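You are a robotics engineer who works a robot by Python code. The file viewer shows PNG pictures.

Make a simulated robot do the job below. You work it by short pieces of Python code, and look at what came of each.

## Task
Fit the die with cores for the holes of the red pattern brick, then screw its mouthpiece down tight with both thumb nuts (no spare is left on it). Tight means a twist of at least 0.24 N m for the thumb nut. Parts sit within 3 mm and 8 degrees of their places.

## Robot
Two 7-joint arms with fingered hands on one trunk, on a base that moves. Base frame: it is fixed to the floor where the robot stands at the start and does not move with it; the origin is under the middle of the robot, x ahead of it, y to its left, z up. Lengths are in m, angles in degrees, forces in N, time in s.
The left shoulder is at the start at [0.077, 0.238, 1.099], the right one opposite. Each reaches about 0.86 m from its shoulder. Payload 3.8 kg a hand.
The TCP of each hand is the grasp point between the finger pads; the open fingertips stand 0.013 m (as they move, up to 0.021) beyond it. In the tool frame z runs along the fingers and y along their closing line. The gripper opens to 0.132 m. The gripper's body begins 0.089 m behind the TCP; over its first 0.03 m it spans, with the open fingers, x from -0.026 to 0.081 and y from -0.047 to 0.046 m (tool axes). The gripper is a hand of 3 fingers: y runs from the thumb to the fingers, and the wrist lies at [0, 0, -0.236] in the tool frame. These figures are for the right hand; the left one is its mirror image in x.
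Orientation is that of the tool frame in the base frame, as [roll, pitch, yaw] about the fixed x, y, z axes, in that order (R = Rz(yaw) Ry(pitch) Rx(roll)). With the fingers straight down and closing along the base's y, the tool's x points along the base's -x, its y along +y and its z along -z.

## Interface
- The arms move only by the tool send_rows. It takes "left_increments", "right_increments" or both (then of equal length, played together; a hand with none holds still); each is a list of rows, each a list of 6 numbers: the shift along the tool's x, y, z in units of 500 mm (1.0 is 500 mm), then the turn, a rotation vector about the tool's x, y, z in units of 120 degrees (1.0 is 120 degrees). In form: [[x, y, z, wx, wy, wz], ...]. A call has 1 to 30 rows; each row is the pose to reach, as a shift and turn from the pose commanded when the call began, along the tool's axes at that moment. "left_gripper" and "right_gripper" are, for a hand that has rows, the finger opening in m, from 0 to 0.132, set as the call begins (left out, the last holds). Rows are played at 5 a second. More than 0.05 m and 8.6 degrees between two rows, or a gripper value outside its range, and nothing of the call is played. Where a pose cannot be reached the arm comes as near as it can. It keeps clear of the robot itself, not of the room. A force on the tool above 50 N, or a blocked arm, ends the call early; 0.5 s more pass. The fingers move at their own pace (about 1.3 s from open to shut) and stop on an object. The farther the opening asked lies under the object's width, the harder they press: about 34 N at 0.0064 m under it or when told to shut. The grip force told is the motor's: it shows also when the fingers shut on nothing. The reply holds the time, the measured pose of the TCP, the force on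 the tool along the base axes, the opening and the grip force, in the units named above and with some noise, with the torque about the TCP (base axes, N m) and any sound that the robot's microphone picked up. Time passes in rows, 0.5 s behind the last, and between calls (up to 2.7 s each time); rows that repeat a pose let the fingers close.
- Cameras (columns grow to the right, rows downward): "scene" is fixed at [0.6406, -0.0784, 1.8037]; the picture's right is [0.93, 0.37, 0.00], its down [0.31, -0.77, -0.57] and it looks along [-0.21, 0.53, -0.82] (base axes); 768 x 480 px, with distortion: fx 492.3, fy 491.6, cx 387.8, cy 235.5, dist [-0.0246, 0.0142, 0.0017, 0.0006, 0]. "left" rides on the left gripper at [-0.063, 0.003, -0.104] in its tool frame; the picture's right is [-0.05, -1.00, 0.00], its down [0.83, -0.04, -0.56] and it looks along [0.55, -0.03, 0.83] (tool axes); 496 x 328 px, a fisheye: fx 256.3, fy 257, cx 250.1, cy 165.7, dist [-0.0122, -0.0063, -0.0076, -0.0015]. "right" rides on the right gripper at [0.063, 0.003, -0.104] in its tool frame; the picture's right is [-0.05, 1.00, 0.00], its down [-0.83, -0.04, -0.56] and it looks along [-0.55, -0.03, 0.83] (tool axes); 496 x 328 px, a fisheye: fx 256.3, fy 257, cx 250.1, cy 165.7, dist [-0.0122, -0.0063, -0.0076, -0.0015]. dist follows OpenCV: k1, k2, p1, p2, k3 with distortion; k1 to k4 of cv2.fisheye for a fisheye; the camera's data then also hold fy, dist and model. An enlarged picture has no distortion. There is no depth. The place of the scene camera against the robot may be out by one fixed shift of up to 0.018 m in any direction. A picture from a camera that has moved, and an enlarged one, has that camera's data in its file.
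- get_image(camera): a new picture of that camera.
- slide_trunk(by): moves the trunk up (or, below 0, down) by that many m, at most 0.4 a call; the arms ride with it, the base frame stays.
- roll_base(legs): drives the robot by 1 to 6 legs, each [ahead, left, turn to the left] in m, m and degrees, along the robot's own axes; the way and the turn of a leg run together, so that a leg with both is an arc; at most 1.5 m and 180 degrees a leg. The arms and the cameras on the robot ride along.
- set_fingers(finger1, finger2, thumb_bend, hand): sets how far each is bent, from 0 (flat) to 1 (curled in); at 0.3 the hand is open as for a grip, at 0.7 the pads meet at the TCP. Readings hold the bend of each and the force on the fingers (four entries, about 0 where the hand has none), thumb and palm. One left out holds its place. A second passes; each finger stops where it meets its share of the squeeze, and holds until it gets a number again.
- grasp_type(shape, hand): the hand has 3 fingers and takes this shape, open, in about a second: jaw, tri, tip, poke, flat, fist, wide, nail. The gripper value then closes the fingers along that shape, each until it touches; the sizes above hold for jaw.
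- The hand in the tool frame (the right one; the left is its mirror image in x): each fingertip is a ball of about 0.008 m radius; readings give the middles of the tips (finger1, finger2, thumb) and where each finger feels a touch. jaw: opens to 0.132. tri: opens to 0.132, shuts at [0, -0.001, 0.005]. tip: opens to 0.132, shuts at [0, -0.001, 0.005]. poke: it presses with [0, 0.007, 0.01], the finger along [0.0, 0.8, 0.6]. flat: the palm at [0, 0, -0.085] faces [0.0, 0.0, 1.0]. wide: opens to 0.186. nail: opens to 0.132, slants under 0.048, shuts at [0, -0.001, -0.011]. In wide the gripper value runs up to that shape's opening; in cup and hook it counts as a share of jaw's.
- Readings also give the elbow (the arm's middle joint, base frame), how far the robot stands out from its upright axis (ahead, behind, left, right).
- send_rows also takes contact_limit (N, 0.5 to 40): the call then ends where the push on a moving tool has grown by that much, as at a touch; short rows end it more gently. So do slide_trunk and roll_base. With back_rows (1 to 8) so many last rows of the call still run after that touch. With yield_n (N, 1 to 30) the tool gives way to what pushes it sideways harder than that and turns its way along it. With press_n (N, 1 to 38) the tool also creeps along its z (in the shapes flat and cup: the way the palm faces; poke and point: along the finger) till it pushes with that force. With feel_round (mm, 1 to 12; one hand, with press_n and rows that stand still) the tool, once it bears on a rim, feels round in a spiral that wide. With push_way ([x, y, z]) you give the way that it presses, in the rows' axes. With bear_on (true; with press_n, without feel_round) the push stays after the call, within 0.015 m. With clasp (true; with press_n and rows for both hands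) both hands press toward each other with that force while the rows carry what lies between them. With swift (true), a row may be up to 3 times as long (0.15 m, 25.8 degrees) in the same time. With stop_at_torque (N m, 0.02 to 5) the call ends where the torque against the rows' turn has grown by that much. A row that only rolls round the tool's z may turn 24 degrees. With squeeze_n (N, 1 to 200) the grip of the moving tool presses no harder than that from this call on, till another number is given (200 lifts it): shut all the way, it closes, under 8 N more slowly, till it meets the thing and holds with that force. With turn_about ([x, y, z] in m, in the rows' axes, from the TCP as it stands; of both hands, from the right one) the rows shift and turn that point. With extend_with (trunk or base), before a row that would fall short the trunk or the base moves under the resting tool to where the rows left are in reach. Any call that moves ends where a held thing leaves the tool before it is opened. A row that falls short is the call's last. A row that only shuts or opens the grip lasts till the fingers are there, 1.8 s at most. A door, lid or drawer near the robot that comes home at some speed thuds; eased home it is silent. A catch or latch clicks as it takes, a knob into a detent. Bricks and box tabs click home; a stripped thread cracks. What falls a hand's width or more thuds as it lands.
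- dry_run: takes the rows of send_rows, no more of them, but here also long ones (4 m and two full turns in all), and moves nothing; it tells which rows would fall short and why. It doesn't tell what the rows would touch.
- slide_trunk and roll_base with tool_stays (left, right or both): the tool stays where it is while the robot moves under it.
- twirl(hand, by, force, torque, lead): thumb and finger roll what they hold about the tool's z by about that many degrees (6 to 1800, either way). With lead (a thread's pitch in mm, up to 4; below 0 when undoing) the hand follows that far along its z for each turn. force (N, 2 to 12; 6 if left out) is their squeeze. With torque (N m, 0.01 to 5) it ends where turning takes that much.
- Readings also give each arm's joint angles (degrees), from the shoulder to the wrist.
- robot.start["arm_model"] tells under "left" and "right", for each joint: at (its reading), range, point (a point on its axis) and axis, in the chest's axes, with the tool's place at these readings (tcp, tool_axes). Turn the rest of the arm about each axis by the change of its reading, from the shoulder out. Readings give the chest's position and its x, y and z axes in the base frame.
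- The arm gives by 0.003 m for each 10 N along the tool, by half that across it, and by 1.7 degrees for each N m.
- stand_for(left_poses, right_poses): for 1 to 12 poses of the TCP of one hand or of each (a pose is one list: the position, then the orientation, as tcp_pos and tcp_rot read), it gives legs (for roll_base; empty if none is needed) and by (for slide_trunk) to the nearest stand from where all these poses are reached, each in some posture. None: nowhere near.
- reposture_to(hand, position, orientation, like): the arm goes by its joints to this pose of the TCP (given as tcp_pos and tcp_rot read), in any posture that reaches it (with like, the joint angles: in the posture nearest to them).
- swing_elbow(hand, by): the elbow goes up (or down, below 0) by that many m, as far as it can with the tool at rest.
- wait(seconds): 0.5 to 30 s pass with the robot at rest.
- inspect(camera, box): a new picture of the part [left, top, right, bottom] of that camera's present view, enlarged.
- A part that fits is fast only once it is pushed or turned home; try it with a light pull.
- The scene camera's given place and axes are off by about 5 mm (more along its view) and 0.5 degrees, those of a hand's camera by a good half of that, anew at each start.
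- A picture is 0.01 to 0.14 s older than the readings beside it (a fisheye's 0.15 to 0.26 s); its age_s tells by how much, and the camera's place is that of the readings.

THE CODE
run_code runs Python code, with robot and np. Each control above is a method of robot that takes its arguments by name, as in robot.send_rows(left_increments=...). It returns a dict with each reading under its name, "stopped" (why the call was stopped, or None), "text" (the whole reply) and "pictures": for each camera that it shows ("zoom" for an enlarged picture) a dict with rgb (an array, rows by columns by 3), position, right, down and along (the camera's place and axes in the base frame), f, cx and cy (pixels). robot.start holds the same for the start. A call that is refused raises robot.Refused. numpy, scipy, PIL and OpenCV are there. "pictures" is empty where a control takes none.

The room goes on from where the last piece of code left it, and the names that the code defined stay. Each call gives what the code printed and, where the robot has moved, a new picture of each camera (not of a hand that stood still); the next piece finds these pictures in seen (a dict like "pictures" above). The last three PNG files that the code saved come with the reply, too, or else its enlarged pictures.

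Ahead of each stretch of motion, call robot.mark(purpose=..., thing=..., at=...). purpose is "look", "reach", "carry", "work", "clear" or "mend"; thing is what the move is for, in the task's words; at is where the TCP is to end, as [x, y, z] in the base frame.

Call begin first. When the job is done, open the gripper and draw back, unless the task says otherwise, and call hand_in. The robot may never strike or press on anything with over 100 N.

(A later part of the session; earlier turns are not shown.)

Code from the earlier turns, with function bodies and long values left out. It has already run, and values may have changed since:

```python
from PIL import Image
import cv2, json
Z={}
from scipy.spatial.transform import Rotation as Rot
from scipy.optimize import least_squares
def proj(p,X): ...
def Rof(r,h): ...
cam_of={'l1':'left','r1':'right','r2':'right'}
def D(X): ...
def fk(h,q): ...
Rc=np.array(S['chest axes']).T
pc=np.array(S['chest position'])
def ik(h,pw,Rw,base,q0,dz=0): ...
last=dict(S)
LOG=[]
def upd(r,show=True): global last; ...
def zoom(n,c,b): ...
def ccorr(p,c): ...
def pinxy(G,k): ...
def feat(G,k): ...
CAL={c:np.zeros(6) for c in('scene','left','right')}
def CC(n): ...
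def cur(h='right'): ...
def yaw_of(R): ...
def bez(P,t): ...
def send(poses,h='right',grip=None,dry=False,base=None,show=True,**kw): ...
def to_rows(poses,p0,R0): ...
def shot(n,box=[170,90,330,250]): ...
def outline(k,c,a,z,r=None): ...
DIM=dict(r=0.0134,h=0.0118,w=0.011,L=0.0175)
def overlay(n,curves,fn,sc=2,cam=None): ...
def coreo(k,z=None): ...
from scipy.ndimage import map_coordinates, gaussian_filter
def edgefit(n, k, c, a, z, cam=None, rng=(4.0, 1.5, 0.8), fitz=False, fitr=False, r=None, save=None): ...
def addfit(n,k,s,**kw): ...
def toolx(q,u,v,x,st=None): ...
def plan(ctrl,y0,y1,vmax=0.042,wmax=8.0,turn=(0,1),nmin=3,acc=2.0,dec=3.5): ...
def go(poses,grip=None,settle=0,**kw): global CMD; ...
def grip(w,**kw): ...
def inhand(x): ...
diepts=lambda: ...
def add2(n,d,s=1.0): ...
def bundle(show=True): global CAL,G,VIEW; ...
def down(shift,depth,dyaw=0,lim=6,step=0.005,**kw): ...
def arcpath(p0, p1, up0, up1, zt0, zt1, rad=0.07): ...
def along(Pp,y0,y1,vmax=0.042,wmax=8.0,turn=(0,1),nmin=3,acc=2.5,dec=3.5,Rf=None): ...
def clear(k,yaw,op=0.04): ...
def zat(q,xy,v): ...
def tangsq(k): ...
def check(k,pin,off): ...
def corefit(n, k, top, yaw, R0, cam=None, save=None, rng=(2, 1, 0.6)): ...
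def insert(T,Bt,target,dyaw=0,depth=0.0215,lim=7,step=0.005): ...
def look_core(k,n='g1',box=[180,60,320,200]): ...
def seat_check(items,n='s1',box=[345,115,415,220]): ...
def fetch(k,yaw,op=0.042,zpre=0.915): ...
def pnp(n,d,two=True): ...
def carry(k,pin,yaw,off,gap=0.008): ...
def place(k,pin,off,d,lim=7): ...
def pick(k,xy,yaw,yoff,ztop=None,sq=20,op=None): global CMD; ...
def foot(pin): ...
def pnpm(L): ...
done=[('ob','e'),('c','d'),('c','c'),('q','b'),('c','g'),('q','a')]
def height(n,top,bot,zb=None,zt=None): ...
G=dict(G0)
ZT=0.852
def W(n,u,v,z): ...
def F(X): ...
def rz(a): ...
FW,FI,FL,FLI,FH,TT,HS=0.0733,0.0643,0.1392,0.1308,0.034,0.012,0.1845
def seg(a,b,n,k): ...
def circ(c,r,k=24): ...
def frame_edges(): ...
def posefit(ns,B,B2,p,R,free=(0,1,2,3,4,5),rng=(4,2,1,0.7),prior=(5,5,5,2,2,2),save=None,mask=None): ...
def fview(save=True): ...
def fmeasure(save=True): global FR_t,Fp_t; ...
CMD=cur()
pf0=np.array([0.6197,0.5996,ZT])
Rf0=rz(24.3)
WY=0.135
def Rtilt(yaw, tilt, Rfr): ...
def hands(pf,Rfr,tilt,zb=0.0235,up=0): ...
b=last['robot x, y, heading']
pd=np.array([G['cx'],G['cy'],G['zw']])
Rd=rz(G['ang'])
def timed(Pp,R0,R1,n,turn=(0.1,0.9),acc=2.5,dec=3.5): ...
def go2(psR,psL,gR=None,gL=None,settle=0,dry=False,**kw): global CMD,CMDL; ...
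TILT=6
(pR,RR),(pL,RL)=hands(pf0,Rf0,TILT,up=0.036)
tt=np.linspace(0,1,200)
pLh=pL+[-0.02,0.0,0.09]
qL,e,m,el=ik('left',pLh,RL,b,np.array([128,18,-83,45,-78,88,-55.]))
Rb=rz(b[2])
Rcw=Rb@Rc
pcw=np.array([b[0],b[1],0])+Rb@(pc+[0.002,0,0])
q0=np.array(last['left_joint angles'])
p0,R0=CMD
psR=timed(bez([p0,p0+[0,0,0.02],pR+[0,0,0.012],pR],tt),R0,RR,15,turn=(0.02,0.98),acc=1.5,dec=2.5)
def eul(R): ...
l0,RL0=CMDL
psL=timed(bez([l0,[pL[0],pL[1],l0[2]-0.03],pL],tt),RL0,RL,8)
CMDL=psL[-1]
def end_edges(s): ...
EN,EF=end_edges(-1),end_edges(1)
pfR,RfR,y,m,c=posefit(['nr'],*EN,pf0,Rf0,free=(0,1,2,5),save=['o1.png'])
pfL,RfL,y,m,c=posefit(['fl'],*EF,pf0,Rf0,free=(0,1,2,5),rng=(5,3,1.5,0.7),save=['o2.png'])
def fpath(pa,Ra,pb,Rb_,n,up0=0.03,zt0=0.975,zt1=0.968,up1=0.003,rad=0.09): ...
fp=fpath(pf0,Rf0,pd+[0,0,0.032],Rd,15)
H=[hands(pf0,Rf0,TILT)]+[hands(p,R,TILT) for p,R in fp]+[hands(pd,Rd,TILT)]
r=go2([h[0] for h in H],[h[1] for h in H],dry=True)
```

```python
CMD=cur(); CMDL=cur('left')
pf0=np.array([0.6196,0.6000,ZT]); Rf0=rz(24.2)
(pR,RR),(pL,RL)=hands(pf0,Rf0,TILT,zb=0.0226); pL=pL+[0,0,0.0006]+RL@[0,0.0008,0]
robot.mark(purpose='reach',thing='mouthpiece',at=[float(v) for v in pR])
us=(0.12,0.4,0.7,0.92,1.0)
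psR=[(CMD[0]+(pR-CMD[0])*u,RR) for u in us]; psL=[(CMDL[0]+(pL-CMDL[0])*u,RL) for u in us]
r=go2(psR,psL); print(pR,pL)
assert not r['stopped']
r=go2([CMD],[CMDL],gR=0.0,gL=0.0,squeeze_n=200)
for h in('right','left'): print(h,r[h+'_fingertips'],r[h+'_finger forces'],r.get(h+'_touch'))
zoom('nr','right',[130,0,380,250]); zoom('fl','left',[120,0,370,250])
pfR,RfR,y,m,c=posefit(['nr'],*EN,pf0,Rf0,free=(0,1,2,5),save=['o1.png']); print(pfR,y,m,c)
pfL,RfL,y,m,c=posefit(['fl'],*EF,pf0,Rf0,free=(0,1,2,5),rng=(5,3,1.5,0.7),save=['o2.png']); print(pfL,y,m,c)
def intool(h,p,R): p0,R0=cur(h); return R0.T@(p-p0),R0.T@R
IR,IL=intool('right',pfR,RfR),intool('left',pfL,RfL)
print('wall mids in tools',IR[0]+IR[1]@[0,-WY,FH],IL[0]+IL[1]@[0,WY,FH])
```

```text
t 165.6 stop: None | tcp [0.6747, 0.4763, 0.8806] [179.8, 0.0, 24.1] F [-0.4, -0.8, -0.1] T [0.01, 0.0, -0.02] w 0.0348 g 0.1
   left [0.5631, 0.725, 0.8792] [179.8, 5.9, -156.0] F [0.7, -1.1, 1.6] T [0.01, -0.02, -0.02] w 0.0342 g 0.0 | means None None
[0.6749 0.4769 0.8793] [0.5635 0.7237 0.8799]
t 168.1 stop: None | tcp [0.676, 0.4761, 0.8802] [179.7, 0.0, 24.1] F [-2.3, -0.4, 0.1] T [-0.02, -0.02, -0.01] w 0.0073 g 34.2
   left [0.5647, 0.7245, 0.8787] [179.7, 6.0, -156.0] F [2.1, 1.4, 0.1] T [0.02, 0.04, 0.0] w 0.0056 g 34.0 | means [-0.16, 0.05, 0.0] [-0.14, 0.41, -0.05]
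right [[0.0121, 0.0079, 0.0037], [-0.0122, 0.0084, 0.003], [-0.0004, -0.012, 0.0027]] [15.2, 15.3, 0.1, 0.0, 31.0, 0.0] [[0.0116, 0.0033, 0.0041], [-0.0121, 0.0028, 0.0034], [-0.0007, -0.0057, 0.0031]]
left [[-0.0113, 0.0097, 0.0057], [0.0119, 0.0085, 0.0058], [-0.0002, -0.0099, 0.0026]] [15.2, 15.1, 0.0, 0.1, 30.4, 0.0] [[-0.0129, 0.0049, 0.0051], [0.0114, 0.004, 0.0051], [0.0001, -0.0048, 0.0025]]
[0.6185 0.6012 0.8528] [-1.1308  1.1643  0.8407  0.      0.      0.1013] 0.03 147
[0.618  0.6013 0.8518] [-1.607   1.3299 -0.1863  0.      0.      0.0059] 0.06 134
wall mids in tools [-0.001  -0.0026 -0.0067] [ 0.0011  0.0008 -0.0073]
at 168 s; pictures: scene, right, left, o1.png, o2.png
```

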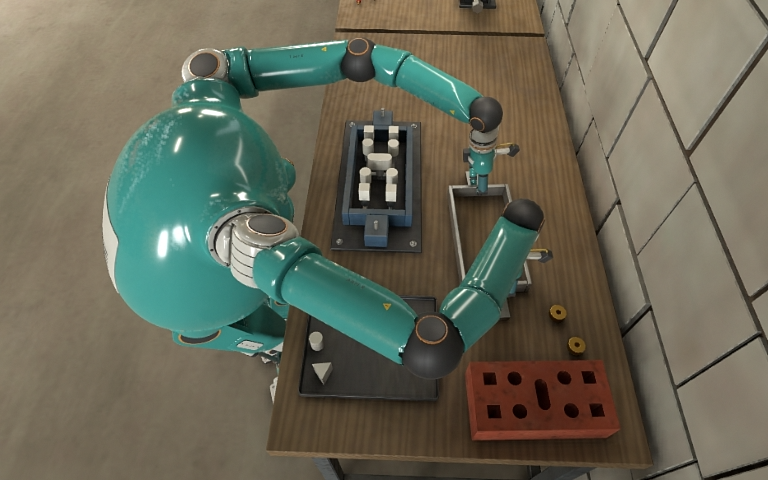

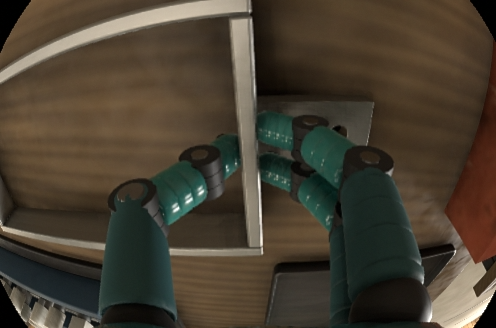

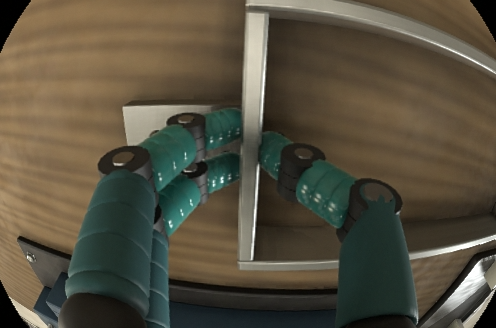

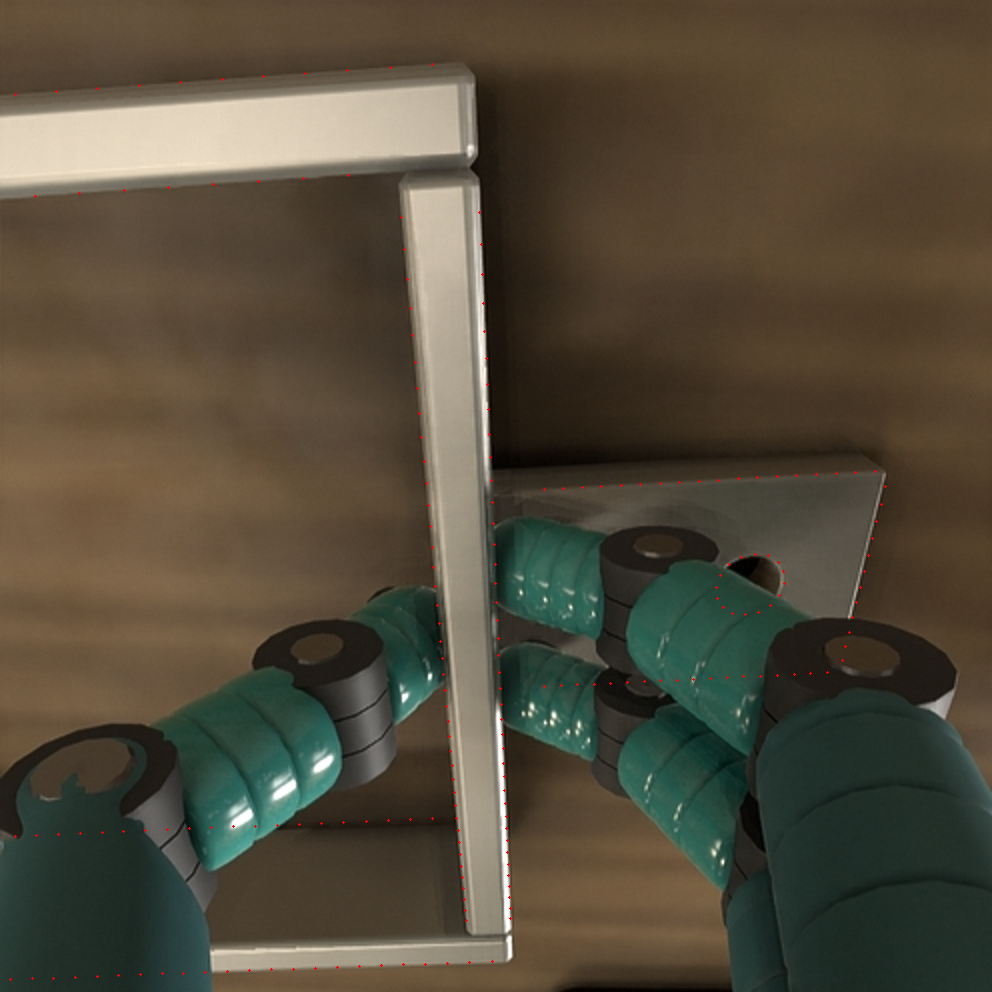

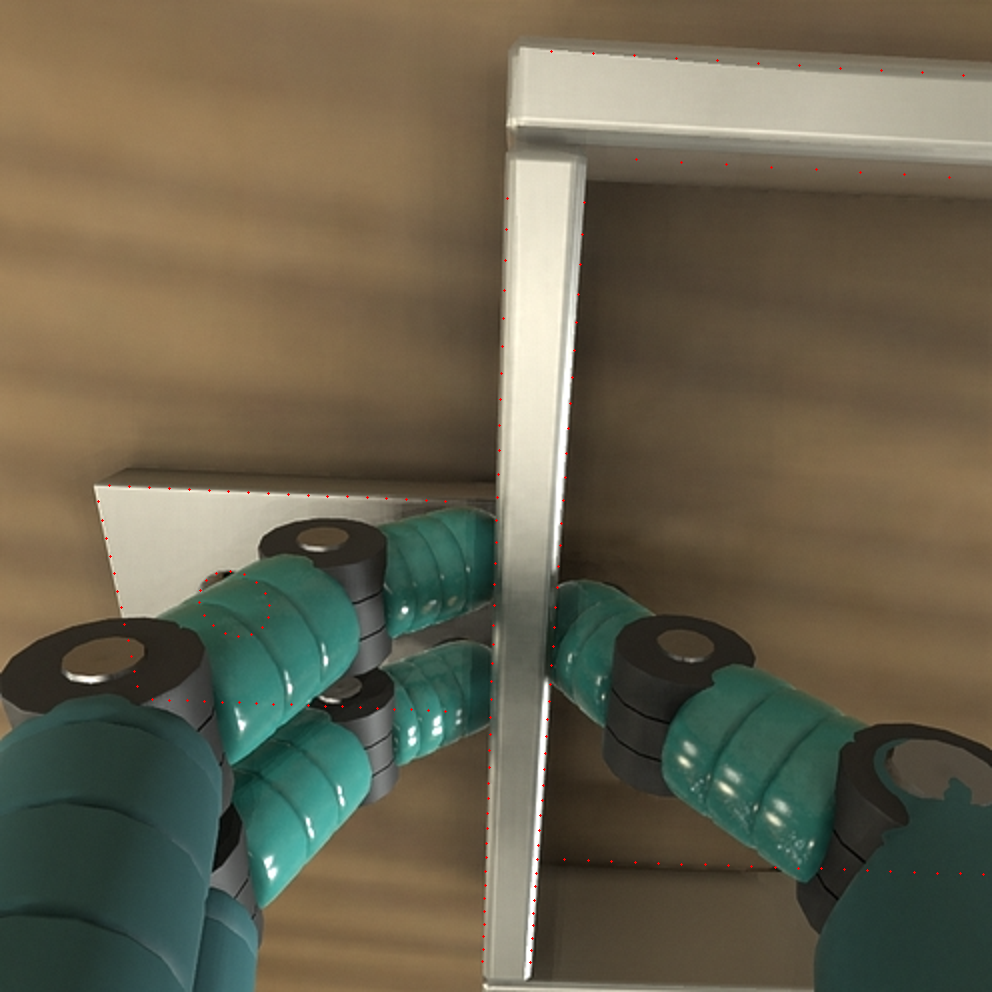

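```python
def both_fit(free=(0,1,2,3,4,5),save=True,rng=(3,1.5,0.7),prior=(5,5,5,1,1,1)):
    global IR,IL
    zoom('nr','right',[130,0,380,250]); zoom('fl','left',[120,0,370,250]); out=[]
    for h,n,E,I,fn,s in(('right','nr',EN,IR,'o1.png',-1),('left','fl',EF,IL,'o2.png',1)):
        p0,R0=cur(h); c_=np.array([0,s*WY,FH]); Rw=R0@I[1]; pw=p0+R0@I[0]+Rw@c_
        p,R,y,m,c=posefit([n],E[0]-c_,E[1]-c_,pw,Rw,free=free,rng=rng,prior=prior,save=[fn] if save else None)
        p=p-R@c_; out.append((p,R)); I2=intool(h,p,R)
        print(h,'frame',p,np.round(Rot.from_matrix(R).as_euler('xyz',degrees=True),2),m,c,'wall mid in tool',np.round((I2[0]+I2[1]@c_)*1000,1))
        if h=='right': IR=I2
        else: IL=I2
    return out
robot.mark(purpose='carry',thing='mouthpiece',at=[float(v) for v in hands(pd,Rd,TILT)[0][0]])
zs=(0.004,0.009,0.012)
r=go2([(CMD[0]+[0,0,z],CMD[1]) for z in zs],[(CMDL[0]+[0,0,z],CMDL[1]) for z in zs],settle=2)
o=both_fit(save=False); old={n:Z[n] for n in('nr','fl')}
r=upd(robot.wait(seconds=0.6)); print(r['left_tcp_pos'],r['right_mean force'],r['left_mean force'])
o=both_fit(save=False)
for n,sl in(('nr',(slice(20,260),slice(100,460))),('fl',(slice(10,260),slice(40,400)))):
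    print(n,cv2.phaseCorrelate(np.array(old[n]['rgb']).mean(2)[sl],np.array(Z[n]['rgb']).mean(2)[sl]))
for h in('right','left'): print(h,r[h+'_finger forces'],r.get(h+'_touch'))
```

```text
t 170.1 stop: None | tcp [0.6736, 0.475, 0.8916] [-179.9, 0.1, 24.2] F [0.3, -1.8, -12.6] T [-0.08, -0.09, -0.04] w 0.0067 g 33.9
   left [0.5636, 0.7246, 0.8911] [179.8, 6.3, -155.9] F [-1.2, 1.2, -11.9] T [0.09, 0.02, 0.02] w 0.0055 g 34.7 | means [0.2, -1.49, -12.25] [-0.72, 1.4, -12.19]
right frame [0.6161 0.5989 0.8599] [-0.77  2.42 24.52] 0.08 150 wall mid in tool [ 0.6 -2.1 -4.1]
left frame [0.6178 0.6019 0.8621] [ 0.92  1.69 24.18] 0.04 138 wall mid in tool [-1.   0.3 -7.1]
t 170.7 stop: None | tcp [0.6751, 0.4755, 0.8911] [-179.8, 0.2, 24.2] F [-0.3, -0.9, -12.6] T [-0.09, -0.03, 0.02] w 0.0067 g 33.7
[0.5638, 0.7244, 0.891] [1.18, -1.72, -12.12] [-0.77, 1.34, -12.33]
right frame [0.6174 0.5982 0.8584] [-0.94  2.47 24.39] 0.07 152 wall mid in tool [-0.3 -1.2 -3.5]
left frame [0.6177 0.6018 0.8608] [ 1.21  1.99 24.11] 0.03 137 wall mid in tool [-1.1  0.3 -6.6]
nr ((0.5106574198715634, -0.023129613092905288), 0.8728484453337293)
fl ((0.33124435797935803, -0.07092493356307727), 0.9210396809460325)
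right [14.6, 14.2, 0.1, 0.1, 27.5, 0.1] [[0.0121, 0.0028, 0.0053], [-0.0118, 0.0032, 0.0052], [-0.0002, -0.0057, 0.0032]]
left [15.0, 15.1, 0.0, 0.0, 28.9, 0.0] [[-0.0118, 0.0047, 0.0043], [0.0124, 0.0041, 0.0053], [-0.0003, -0.004, 0.0029]]
at 171 s; pictures: scene, right, left, 266_zoom.png, 268_zoom.png, 269_zoom.png
```

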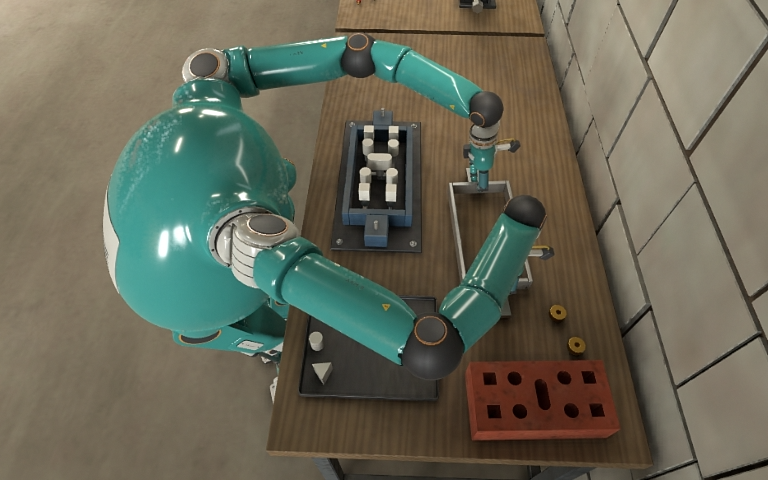

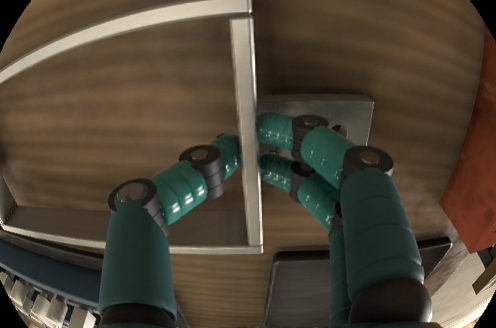

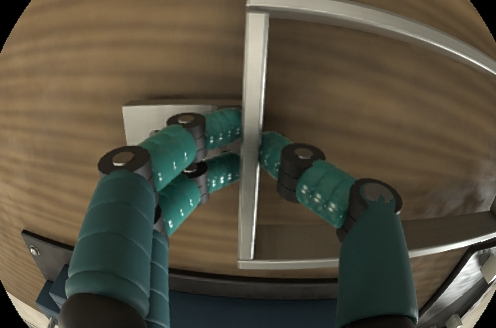

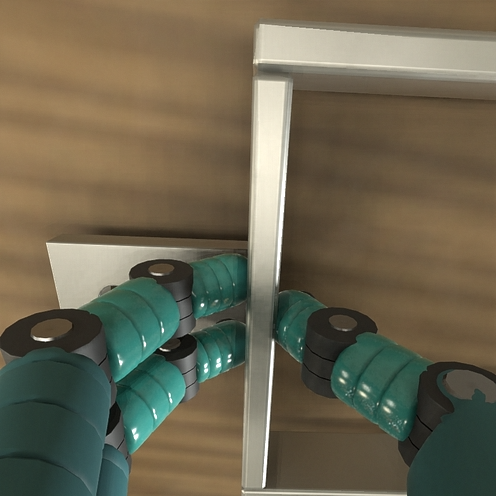

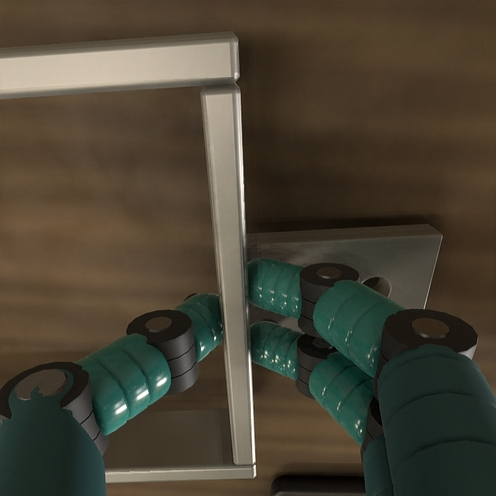

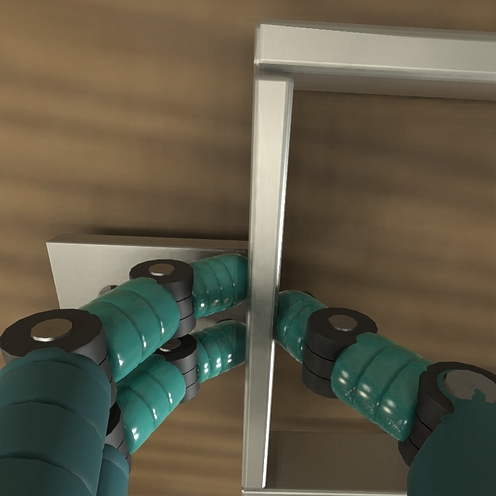

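```python
def edgeshift(pa,pb,cam,B,B2,p,R,free=(0,1,2,3,4,5),rngmm=2.0):
    # change of the held frame's pose between two pictures of the same camera geometry
    ga=gaussian_filter(np.array(pa['rgb']).astype(float),(0.7,0.7,0)); gb=gaussian_filter(np.array(pb['rgb']).astype(float),(0.7,0.7,0)); H,Wd=ga.shape[:2]
    teal=cv2.dilate(((ga[...,1]>ga[...,0]*1.25)&(ga[...,1]>30)).astype(np.uint8),np.ones((int(Wd/25)|1,)*2))
    def tf(y,P): return p+y[:3]/1000+P@(R@Rot.from_rotvec(np.radians(y[3:])).as_matrix()).T
    u=proj(cam,tf(np.zeros(6),B)); nv=proj(cam,tf(np.zeros(6),B2))-u; L=np.linalg.norm(nv,axis=1); nn=nv/L[:,None]
    s=np.arange(-rngmm-1.5,rngmm+1.5,0.03); P=u[:,None]+nv[:,None]*s[None,:,None]
    def prof(g): 
        pr=np.stack([map_coordinates(g[...,i],[P[...,1],P[...,0]],order=3,mode='nearest') for i in range(3)],-1).sum(-1); return np.gradient(pr,axis=1)
    A,Bp=prof(ga),prof(gb); w=np.exp(-0.5*(s/1.0)**2); ks=np.arange(-50,51)
    cc=np.stack([(A*w*np.roll(Bp,-k,1)).sum(1)/np.sqrt((A*A*w).sum(1)*(np.roll(Bp,-k,1)**2*w).sum(1)+1e-9) for k in ks],1)
    j=cc.argmax(1); d=ks[j]*0.03
    ok=(cc.max(1)>0.93)&(u[:,0]>8)&(u[:,1]>8)&(u[:,0]<Wd-9)&(u[:,1]<H-9)&(np.abs(A).max(1)>1.0)
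    ok&=teal[np.clip(u[:,1],0,H-1).astype(int),np.clip(u[:,0],0,Wd-1).astype(int)]==0
    def f(v):
        y=np.zeros(6); y[list(free)]=v
        return np.r_[(((proj(cam,tf(y,B))-u)*nn).sum(1)/L-d)[ok],0.01*v]
    so=least_squares(f,np.zeros(len(free)),loss='cauchy',f_scale=0.05)
    return np.round(so.x,2),int(ok.sum()),round(float(np.median(np.abs(so.fun))),3)
grip_r=[l for l in LOG if abs(l['clock']-168.1)<0.05][0]; lift_r=[l for l in LOG if abs(l['clock']-170.1)<0.05][0]
def relpose(st,h,p,R): p0=np.array(st[h+'_tcp_pos']); R0=Rof(st,h); return R0.T@(p-p0),R0.T@R
IR0=relpose(grip_r,'right',pfR,RfR); IL0=relpose(grip_r,'left',pfL,RfL)
for h,n,E,I,s in(('right','nr',EN,IR0,-1),('left','fl',EF,IL0,1)):
    c_=np.array([0,s*WY,FH]); p0,R0=cur(h); Rw=R0@I[1]; pw=p0+R0@I[0]+Rw@c_
    print(h,'wait 0.6 s',edgeshift(old[n],Z[n],CC(n),E[0]-c_,E[1]-c_,pw,Rw),edgeshift(old[n],Z[n],CC(n),E[0]-c_,E[1]-c_,pw,Rw,free=(1,2)))
    p0=np.array(grip_r[h+'_tcp_pos']); R0=Rof(grip_r,h); Rw=R0@I[1]; pw=p0+R0@I[0]+Rw@c_
    pa,pb=grip_r['pictures'][h],lift_r['pictures'][h]
    print(h,'lift',edgeshift(pa,pb,ccorr(pa,CAL[h]),E[0]-c_,E[1]-c_,pw,Rw))
```

```text
right wait 0.6 s (array([-0.01,  0.07,  0.12, -0.14, -0.01, -0.22]), 118, 0.014) (array([-0.01, -0.  ]), 118, 0.131)
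Traceback (most recent call last):
  File "code88", line 28, in <module>
    pa,pb=grip_r['pictures'][h],lift_r['pictures'][h]
          ~~~~~~~~~~~~~~~~~~^^^
KeyError: 'right'
at 171 s; pictures: none, as the robot has not moved
```

```python
import glob,os
print(sorted(glob.glob('2[56]*'))[-16:])
zs_=sorted(glob.glob('2[56]*zoom.png'))
for h,n,E,I,s,fn in(('right','nr',EN,IR0,-1,zs_[-6]),('left','fl',EF,IL0,1,zs_[-5])):
    c_=np.array([0,s*WY,FH]); p0,R0=cur(h); Rw=R0@I[1]; pw=p0+R0@I[0]+Rw@c_
    print(h,'wait 0.6 s',edgeshift(old[n],Z[n],CC(n),E[0]-c_,E[1]-c_,pw,Rw))
    pa={'rgb':np.array(Image.open(fn).convert('RGB'))}; Z[n+'0']=pa
    print(h,fn,'since the grip',edgeshift(pa,Z[n],CC(n),E[0]-c_,E[1]-c_,pw,Rw))
```

```text
[]
Traceback (most recent call last):
  File "code89", line 5, in <module>
    for h,n,E,I,s,fn in(('right','nr',EN,IR0,-1,zs_[-6]),('left','fl',EF,IL0,1,zs_[-5])):
                                                ~~~^^^^
IndexError: list index out of range
at 171 s; pictures: none, as the robot has not moved
```

```python
print(os.getcwd(),sorted(os.listdir('.'))[-25:])
h,n,E,I,s=('left','fl',EF,IL0,1)
c_=np.array([0,s*WY,FH]); p0,R0=cur(h); Rw=R0@I[1]; pw=p0+R0@I[0]+Rw@c_
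print(h,'wait 0.6 s',edgeshift(old[n],Z[n],CC(n),E[0]-c_,E[1]-c_,pw,Rw))
for h,n,E,I,s,fn in(('right','nr',EN,IR0,-1,'o1.png'),('left','fl',EF,IL0,1,'o2.png')):
    c_=np.array([0,s*WY,FH]); p0,R0=cur(h); Rw=R0@I[1]; pw=p0+R0@I[0]+Rw@c_
    a=np.array(Image.open(fn).convert('RGB')); red=((a[...,0]>240)&(a[...,1]<20)).astype(np.uint8)
    a=cv2.resize(cv2.inpaint(a,red,2,cv2.INPAINT_TELEA),(496,496),interpolation=cv2.INTER_AREA); Z[n+'0']={'rgb':a}
    print(h,'since the grip',edgeshift(Z[n+'0'],Z[n],CC(n),E[0]-c_,E[1]-c_,pw,Rw))
```

```text
/workdir/runs/start0 ['.link', '.mark', '.new', '.shown', 'body.png', 'body2.png', 'now.json', 'o0.png', 'o1.png', 'o2.png', 'o3.png', 'pics', 'printed.txt']
left wait 0.6 s (array([ 0.03, -0.06, -0.05,  0.06,  0.02, -0.08]), 104, 0.011)
right since the grip (array([ 0.03, -0.13, -0.67,  0.07, -0.36, -0.02]), 103, 0.021)
left since the grip (array([-0.06, -0.1 , -0.56,  0.54, -0.46, -0.05]), 94, 0.018)
at 171 s; pictures: none, as the robot has not moved
```

```python
def shifted(I,s,y):
    c_=np.array([0,s*WY,FH]); Rn=I[1]@Rot.from_rotvec(np.radians(y[3:])).as_matrix()
    return I[0]+I[1]@c_+I[1]@(np.array(y[:3])/1000)-Rn@c_,Rn
IR=shifted(IR0,-1,[0,-0.1,-0.67,0.07,-0.36,0]); IL=shifted(IL0,1,[0,-0.1,-0.56,0.54,-0.46,0])
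def frame_now():
    p0,R0=cur(); a=p0+R0@(IR[0]+IR[1]@[0,-WY,0]); p0,R0=cur('left'); b_=p0+R0@(IL[0]+IL[1]@[0,WY,0])
    return (a+b_)/2,np.degrees(np.arctan2(*(b_-a)[1::-1]))-90,a,b_
pn,an,a_,b_=frame_now(); print(pn,an,a_,b_)
Rn=rz(an)
def rigid(C_,pa,Ra,pb,Rb_): M=Rb_@Ra.T; return pb+M@(C_[0]-pa),M@C_[1]
fp=fpath(pn,Rn,pd+[0,0,0.032],Rd,17,up0=0.02)
print(np.array([D(p) for p,R in fp]).round(0).T)
psR=[rigid(CMD,pn,Rn,p,R) for p,R in fp]; psL=[rigid(CMDL,pn,Rn,p,R) for p,R in fp]
r=go2(psR,psL,settle=2)
print(frame_now(),pd)
zoom('nr1','right',[130,0,380,250]); zoom('fl1','left',[120,0,370,250])
for h,n,E,I,s in(('right','nr',EN,IR0,-1),('left','fl',EF,IL0,1)):
    c_=np.array([0,s*WY,FH]); p0,R0=cur(h); Rw=R0@I[1]; pw=p0+R0@I[0]+Rw@c_
    print(h,'since the grip',edgeshift(Z[n+'0'],Z[n+'1'],CC(n+'1'),E[0]-c_,E[1]-c_,pw,Rw))
def fcur(h):
    p0,R0=cur(h); I=IR if h=='right' else IL; E=EN if h=='right' else EF
    return p0+(I[0]+E[0]@I[1].T)@R0.T
coretops=lambda:[outline(k,feat(G,pin),G['ang'],0.9397) for k,pin in done]
overlay('nr1',[fcur('right')]+coretops()+diepts(),'o1.png'); overlay('fl1',[fcur('left')]+coretops()+diepts(),'o2.png')
```

```text
[0.6176 0.6011 0.8633] 24.243972299508556 [0.6732 0.4777 0.8631] [0.562  0.7246 0.8635]
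[[ 253.  253.  251.  242.  226.  204.  181.  157.  134.  111.   87.   64.   40.   18.    2.    0.    0.]
 [-171. -171. -169. -163. -153. -138. -122. -106.  -91.  -75.  -59.  -43.  -28.  -12.   -2.   -1.   -1.]
 [ 869.  886.  914.  940.  960.  970.  973.  972.  972.  971.  970.  970.  967.  961.  948.  938.  936.]]
t 174.5 stop: None | tcp [0.3682, 0.5452, 0.9655] [-180.0, 0.2, 19.8] F [1.9, -4.2, -11.6] T [-0.1, -0.05, -0.03] w 0.0064 g 33.6
   left [0.2765, 0.8011, 0.965] [179.9, 6.3, -160.1] F [-1.4, 2.0, -12.6] T [0.03, 0.06, 0.0] w 0.0056 g 34.0 | means [1.25, -3.16, -12.24] [-0.79, 2.65, -12.34]
(array([0.3206, 0.6745, 0.9375]), np.float64(19.846741223156528), array([0.3665, 0.5475, 0.9375]), array([0.2748, 0.8015, 0.9375])) [0.3218 0.6751 0.9042]
right since the grip (array([-0.08, -0.29, -1.37, -0.09, -1.66, -0.13]), 60, 0.019)
left since the grip (array([-0.24,  0.24, -0.81, -0.02, -1.75, -0.38]), 47, 0.018)
at 175 s; pictures: scene, right, left, o1.png, o2.png
```

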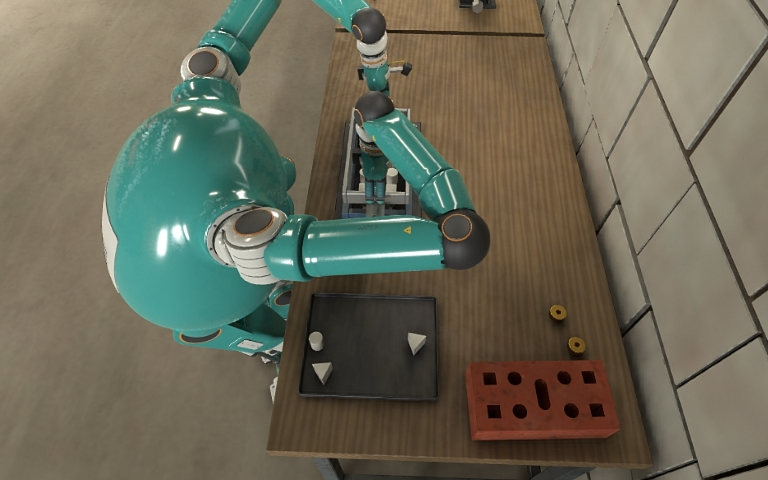

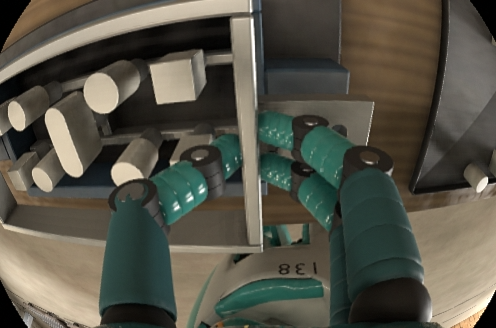

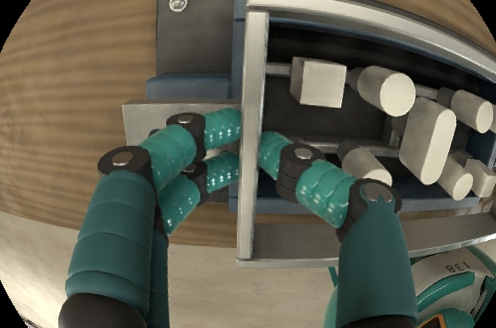

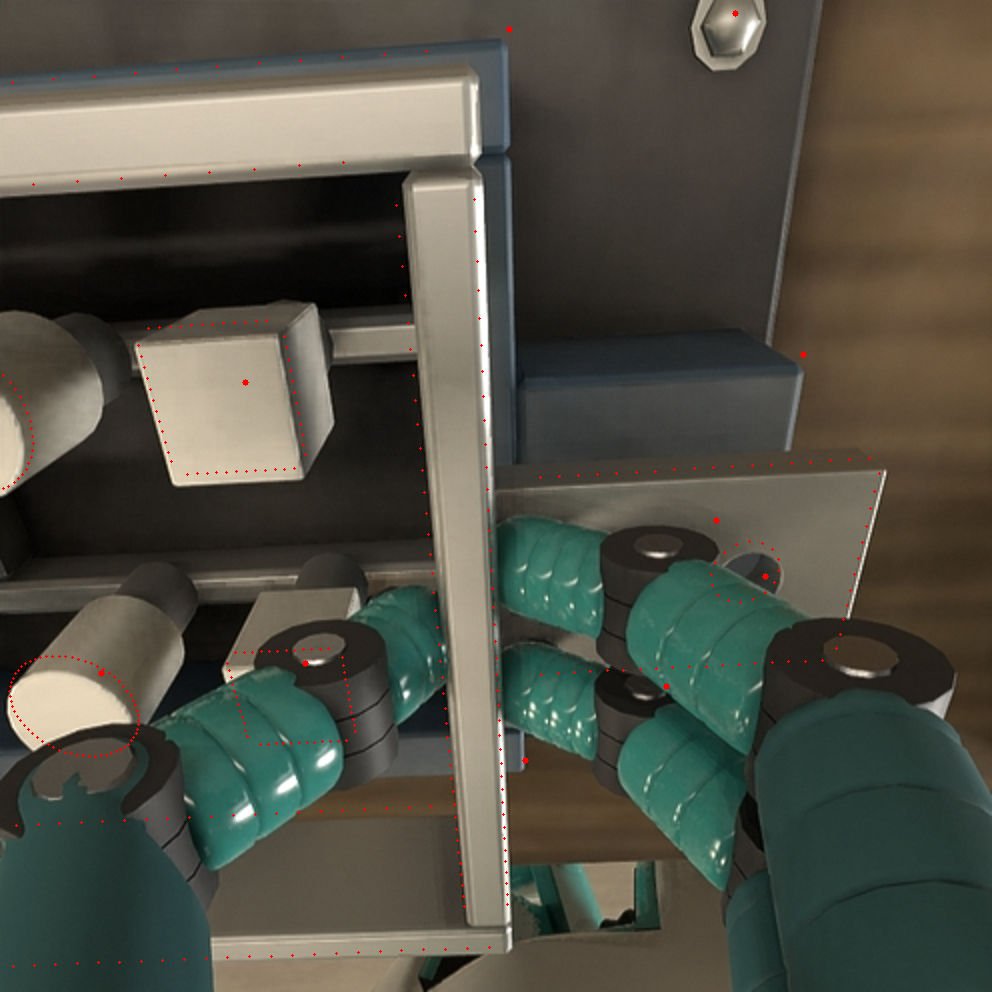

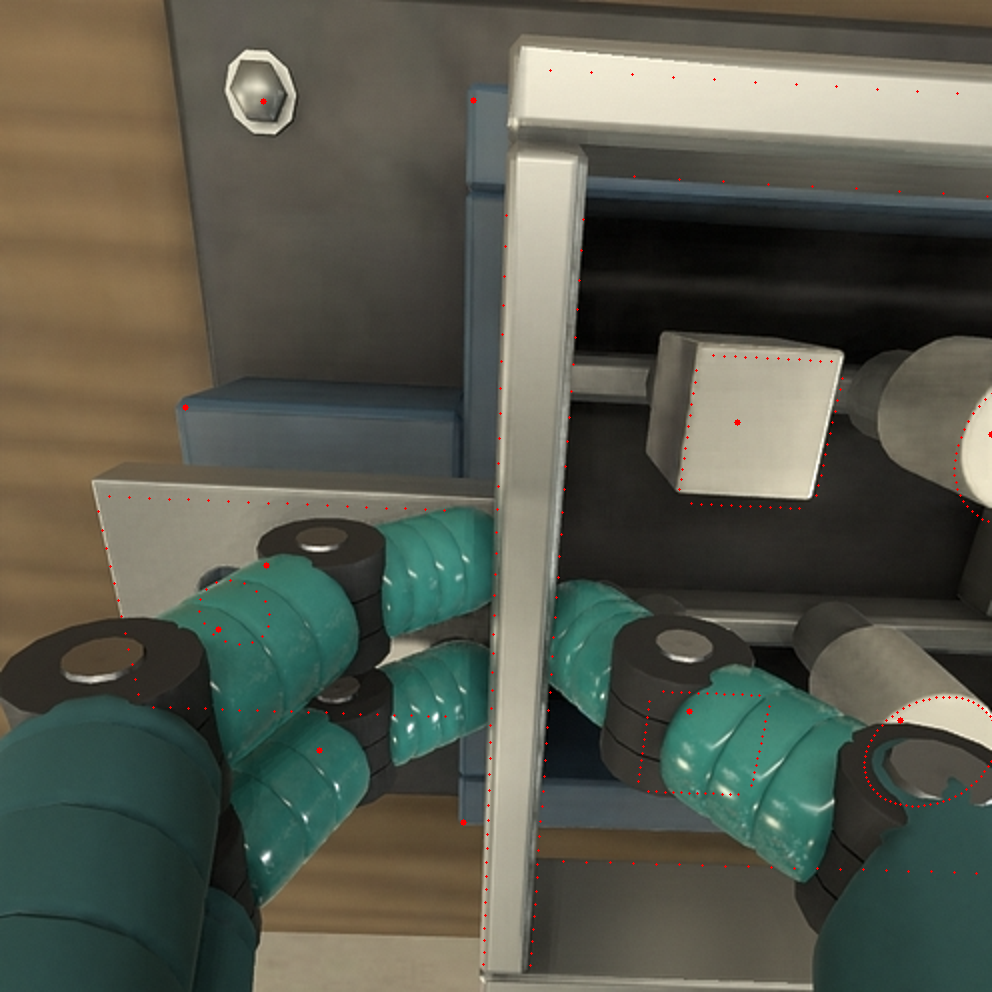

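```python
def camtool(n,h,st): p0=np.array(st[h+'_tcp_pos']); R0=Rof(st,h); return np.round(R0.T@(Z[n]['position']-p0)*1000,1), np.round(R0.T@Z[n]['along'],4)
print(camtool('nr1','right',last),camtool('fl1','left',last))
prev=last
r=upd(robot.wait(seconds=0.5)); print(r['left_tcp_pos'],r['left_tcp_rot'],r['right_mean force'],r['left_mean force'])
old={n:Z[n] for n in('nr1','fl1')}
zoom('nr1','right',[130,0,380,250]); zoom('fl1','left',[120,0,370,250])
print(camtool('nr1','right',last),camtool('fl1','left',last)); print(frame_now())
overlay('nr1',[fcur('right')]+coretops()+diepts(),'o1.png'); overlay('fl1',[fcur('left')]+coretops()+diepts(),'o2.png')
```

```text
(array([  61. ,    2.4, -104.7]), array([-0.5547, -0.0298,  0.8315])) (array([ -62.8,    4.1, -103.6]), array([ 0.5541, -0.027 ,  0.8321]))
t 175.0 stop: None | tcp [0.3683, 0.5452, 0.9654] [-180.0, 0.3, 19.8] F [0.5, -2.7, -12.4] T [-0.06, -0.06, -0.04] w 0.0064 g 33.6
[0.2765, 0.8011, 0.965] [179.9, 6.3, -160.1] [1.02, -2.58, -12.18] [-1.12, 2.99, -12.1]
(array([  60.9,    2.6, -104.8]), array([-0.5535, -0.0299,  0.8323])) (array([ -62.9,    4.1, -103.5]), array([ 0.5543, -0.0271,  0.8318]))
(array([0.3207, 0.6745, 0.9375]), np.float64(19.85632529373092), array([0.3665, 0.5475, 0.9374]), array([0.2748, 0.8015, 0.9375]))
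at 175 s; pictures: scene, o1.png, o2.png
```

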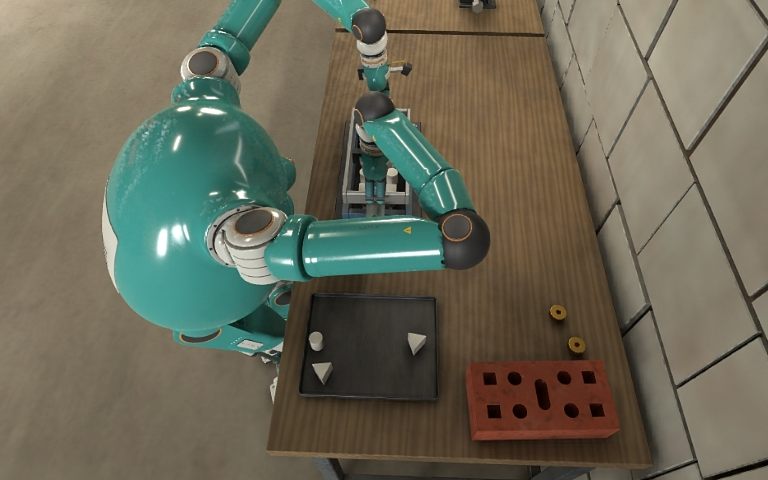

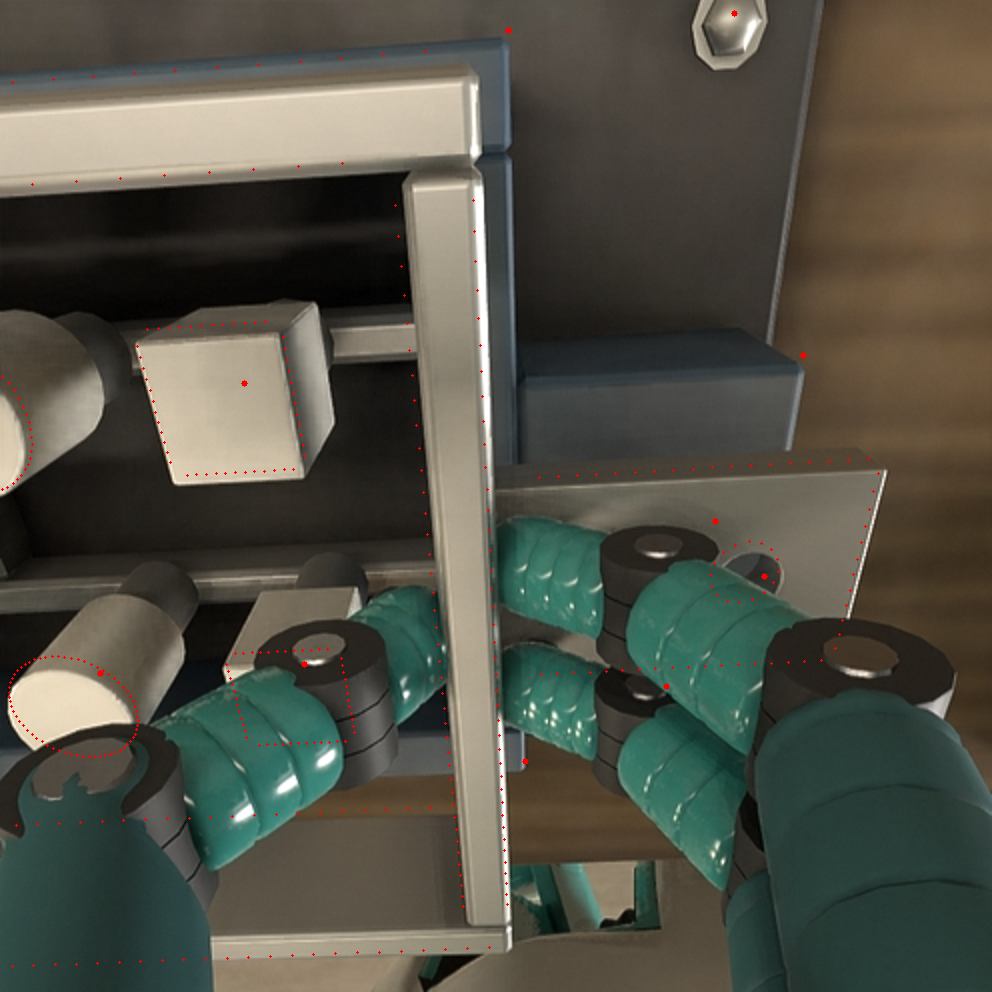

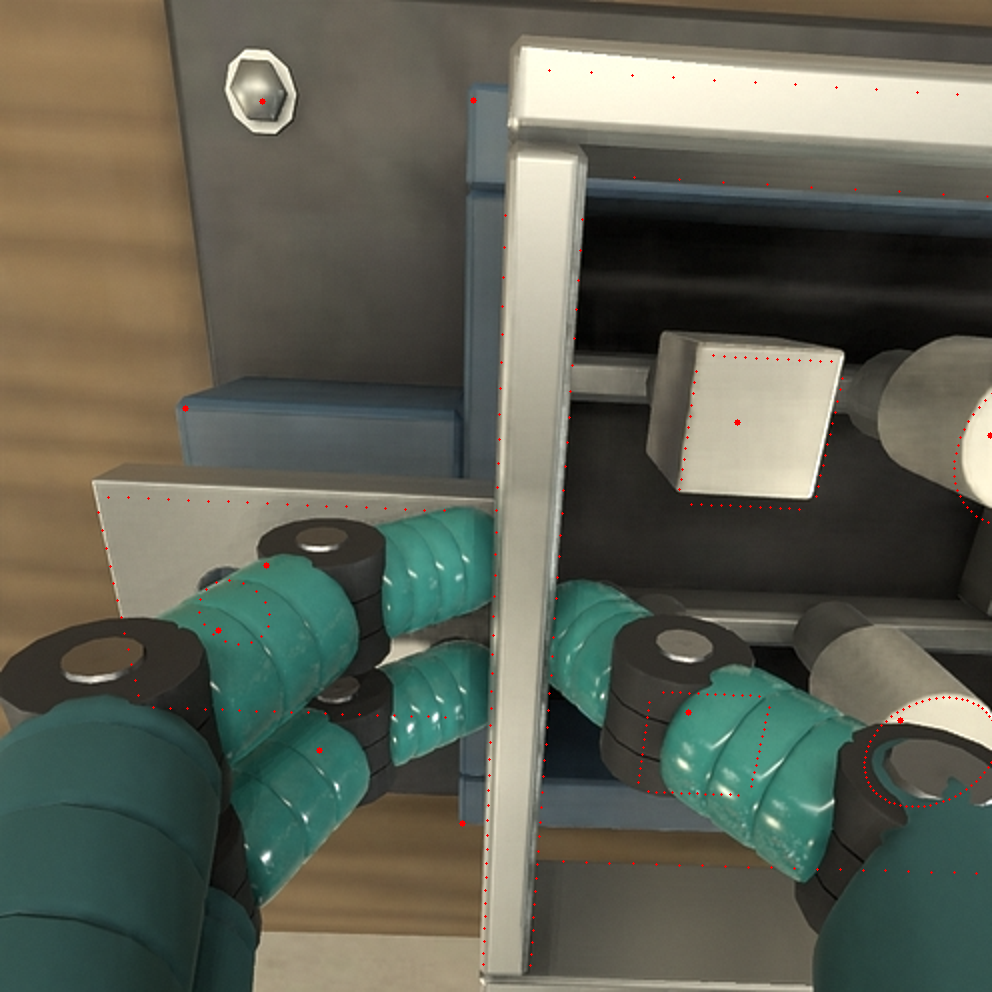

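```python
SEAT={'e':(0,0.2,0.1),'d':(0.4,0,0),'c':(-0.2,0.6,0),'b':(0,0.3,-0.6),'g':(0.2,0,0),'a':(-0.4,0.1,0.2),'f':(-0.8,-0.2,0),'h':(-0.3,0.1,-0.6),'i':(0,-0.6,0.4)}
kind={pin:k for k,pin in done}
def core_edges(pin):
    k=kind[pin]; x,y=pinxy(G,pin); c=(x+SEAT[pin][0]/1000,y+SEAT[pin][1]/1000); a=SEAT[pin][2]; z=0.9397-G['zw']
    O=outline(k,c,a,z); O2=outline(k,c,a,z,{'c':DIM['r'],'q':DIM['h'],'o':DIM['w']}[k[0]]+0.001)
    if k[0]=='q':
        t=np.repeat(np.arange(4),12)*np.pi/2; O2=O+0.001*np.c_[np.cos(t),np.sin(t),0*t]
    return O,O2
zoom('nr2','right',[40,30,220,190]); zoom('fl2','left',[280,40,460,200])
RES={}
for h,ns,pins,n,E,I,s,fns in(('right',['nr2'],'igfe','nr',EN,IR0,-1,['o1.png']),('left',['fl2'],'bde','fl',EF,IL0,1,['o2.png'])):
    B=np.vstack([core_edges(p)[0] for p in pins]); B2=np.vstack([core_edges(p)[1] for p in pins]); c_=np.array([0,s*HS,0.024])
    p,R,y,m,c=posefit(ns,B-c_,B2-c_,pd+Rd@c_,Rd,rng=(3.5,2,1,0.6),prior=(5,5,5,0.3,0.3,0.3),save=fns)
    print(h,'stud',p,np.round(y,2),m,c); stud=p; Rdie=R
    # frame: reference picture (flat on the table) + change
    p0,R0=cur(h); c_=np.array([0,s*WY,FH]); Rw=R0@I[1]; pw=p0+R0@I[0]+Rw@c_
    Z[n+'r']=dict(Z[n+'1']); Z[n+'r']['rgb']=Z[n+'0']['rgb']; cam_of[n+'r']=h
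    p,R,y,m,c=posefit([n+'r'],E[0]-c_,E[1]-c_,pw,Rw,free=(0,1,2,5),rng=(4,2,1,0.7)); print('  ref',np.round(y,2),m,c)
    dy_,c,m=edgeshift(Z[n+'0'],Z[n+'1'],CC(n+'1'),E[0]-c_,E[1]-c_,p,R); print('  change',dy_,c,m)
    p=p+dy_[:3]/1000; R=R@Rot.from_rotvec(np.radians(dy_[3:])).as_matrix()
    hole=p+R@(np.array([0,s*HS,0])-c_)
    print('  hole bottom - stud top (die axes, mm)',np.round(Rdie.T@(hole-stud)*1000,2),'rel rot',np.round(np.degrees(Rot.from_matrix(Rdie.T@R).as_rotvec()),2))
    p2,R2,y,m,c=posefit([n+'1'],E[0]-c_,E[1]-c_,p,R,rng=(1,0.6),prior=(2,2,2,0.3,0.3,0.3))
    hole2=p2+R2@(np.array([0,s*HS,0])-c_); print('  direct',np.round(Rdie.T@(hole2-stud)*1000,2),np.round(np.degrees(Rot.from_matrix(Rdie.T@R2).as_rotvec()),2))
    RES[h]=(Rdie.T@(hole-stud),Rot.from_matrix(Rdie.T@R).as_rotvec(),p,R,stud,Rdie)
zoom('s3','scene',[345,175,415,225])
```

```text
right stud [0.3829 0.502  0.9295] [-1.77  0.35  1.3   0.05  0.14 -0.06] 0.07 239
  ref [-0.94 -1.05  1.31  0.    0.   -0.15] 0.04 147
  change [-0.47 -0.42 -1.71 -0.35 -1.81 -0.14] 68 0.018
  hole bottom - stud top (die axes, mm) [-1.08 -2.19  8.22] rel rot [-0.1  -1.65 -0.16]
  direct [-0.83 -1.91  8.44] [ 0.37 -1.64 -0.22]
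left stud [0.261  0.8499 0.9301] [ 2.08  1.34  1.95  0.23  0.05 -0.12] 0.06 182
  ref [ 1.53  0.49  0.    0.    0.   -0.18] 0.06 135
  change [-0.29  0.2  -0.94  0.16 -1.78 -0.36] 55 0.016
  hole bottom - stud top (die axes, mm) [-0.99 -0.59  7.01] rel rot [-0.26 -2.13 -0.26]
  direct [-1.18 -0.17  6.85] [ 0.53 -1.58 -0.21]
at 175 s; pictures: o1.png, o2.png
```

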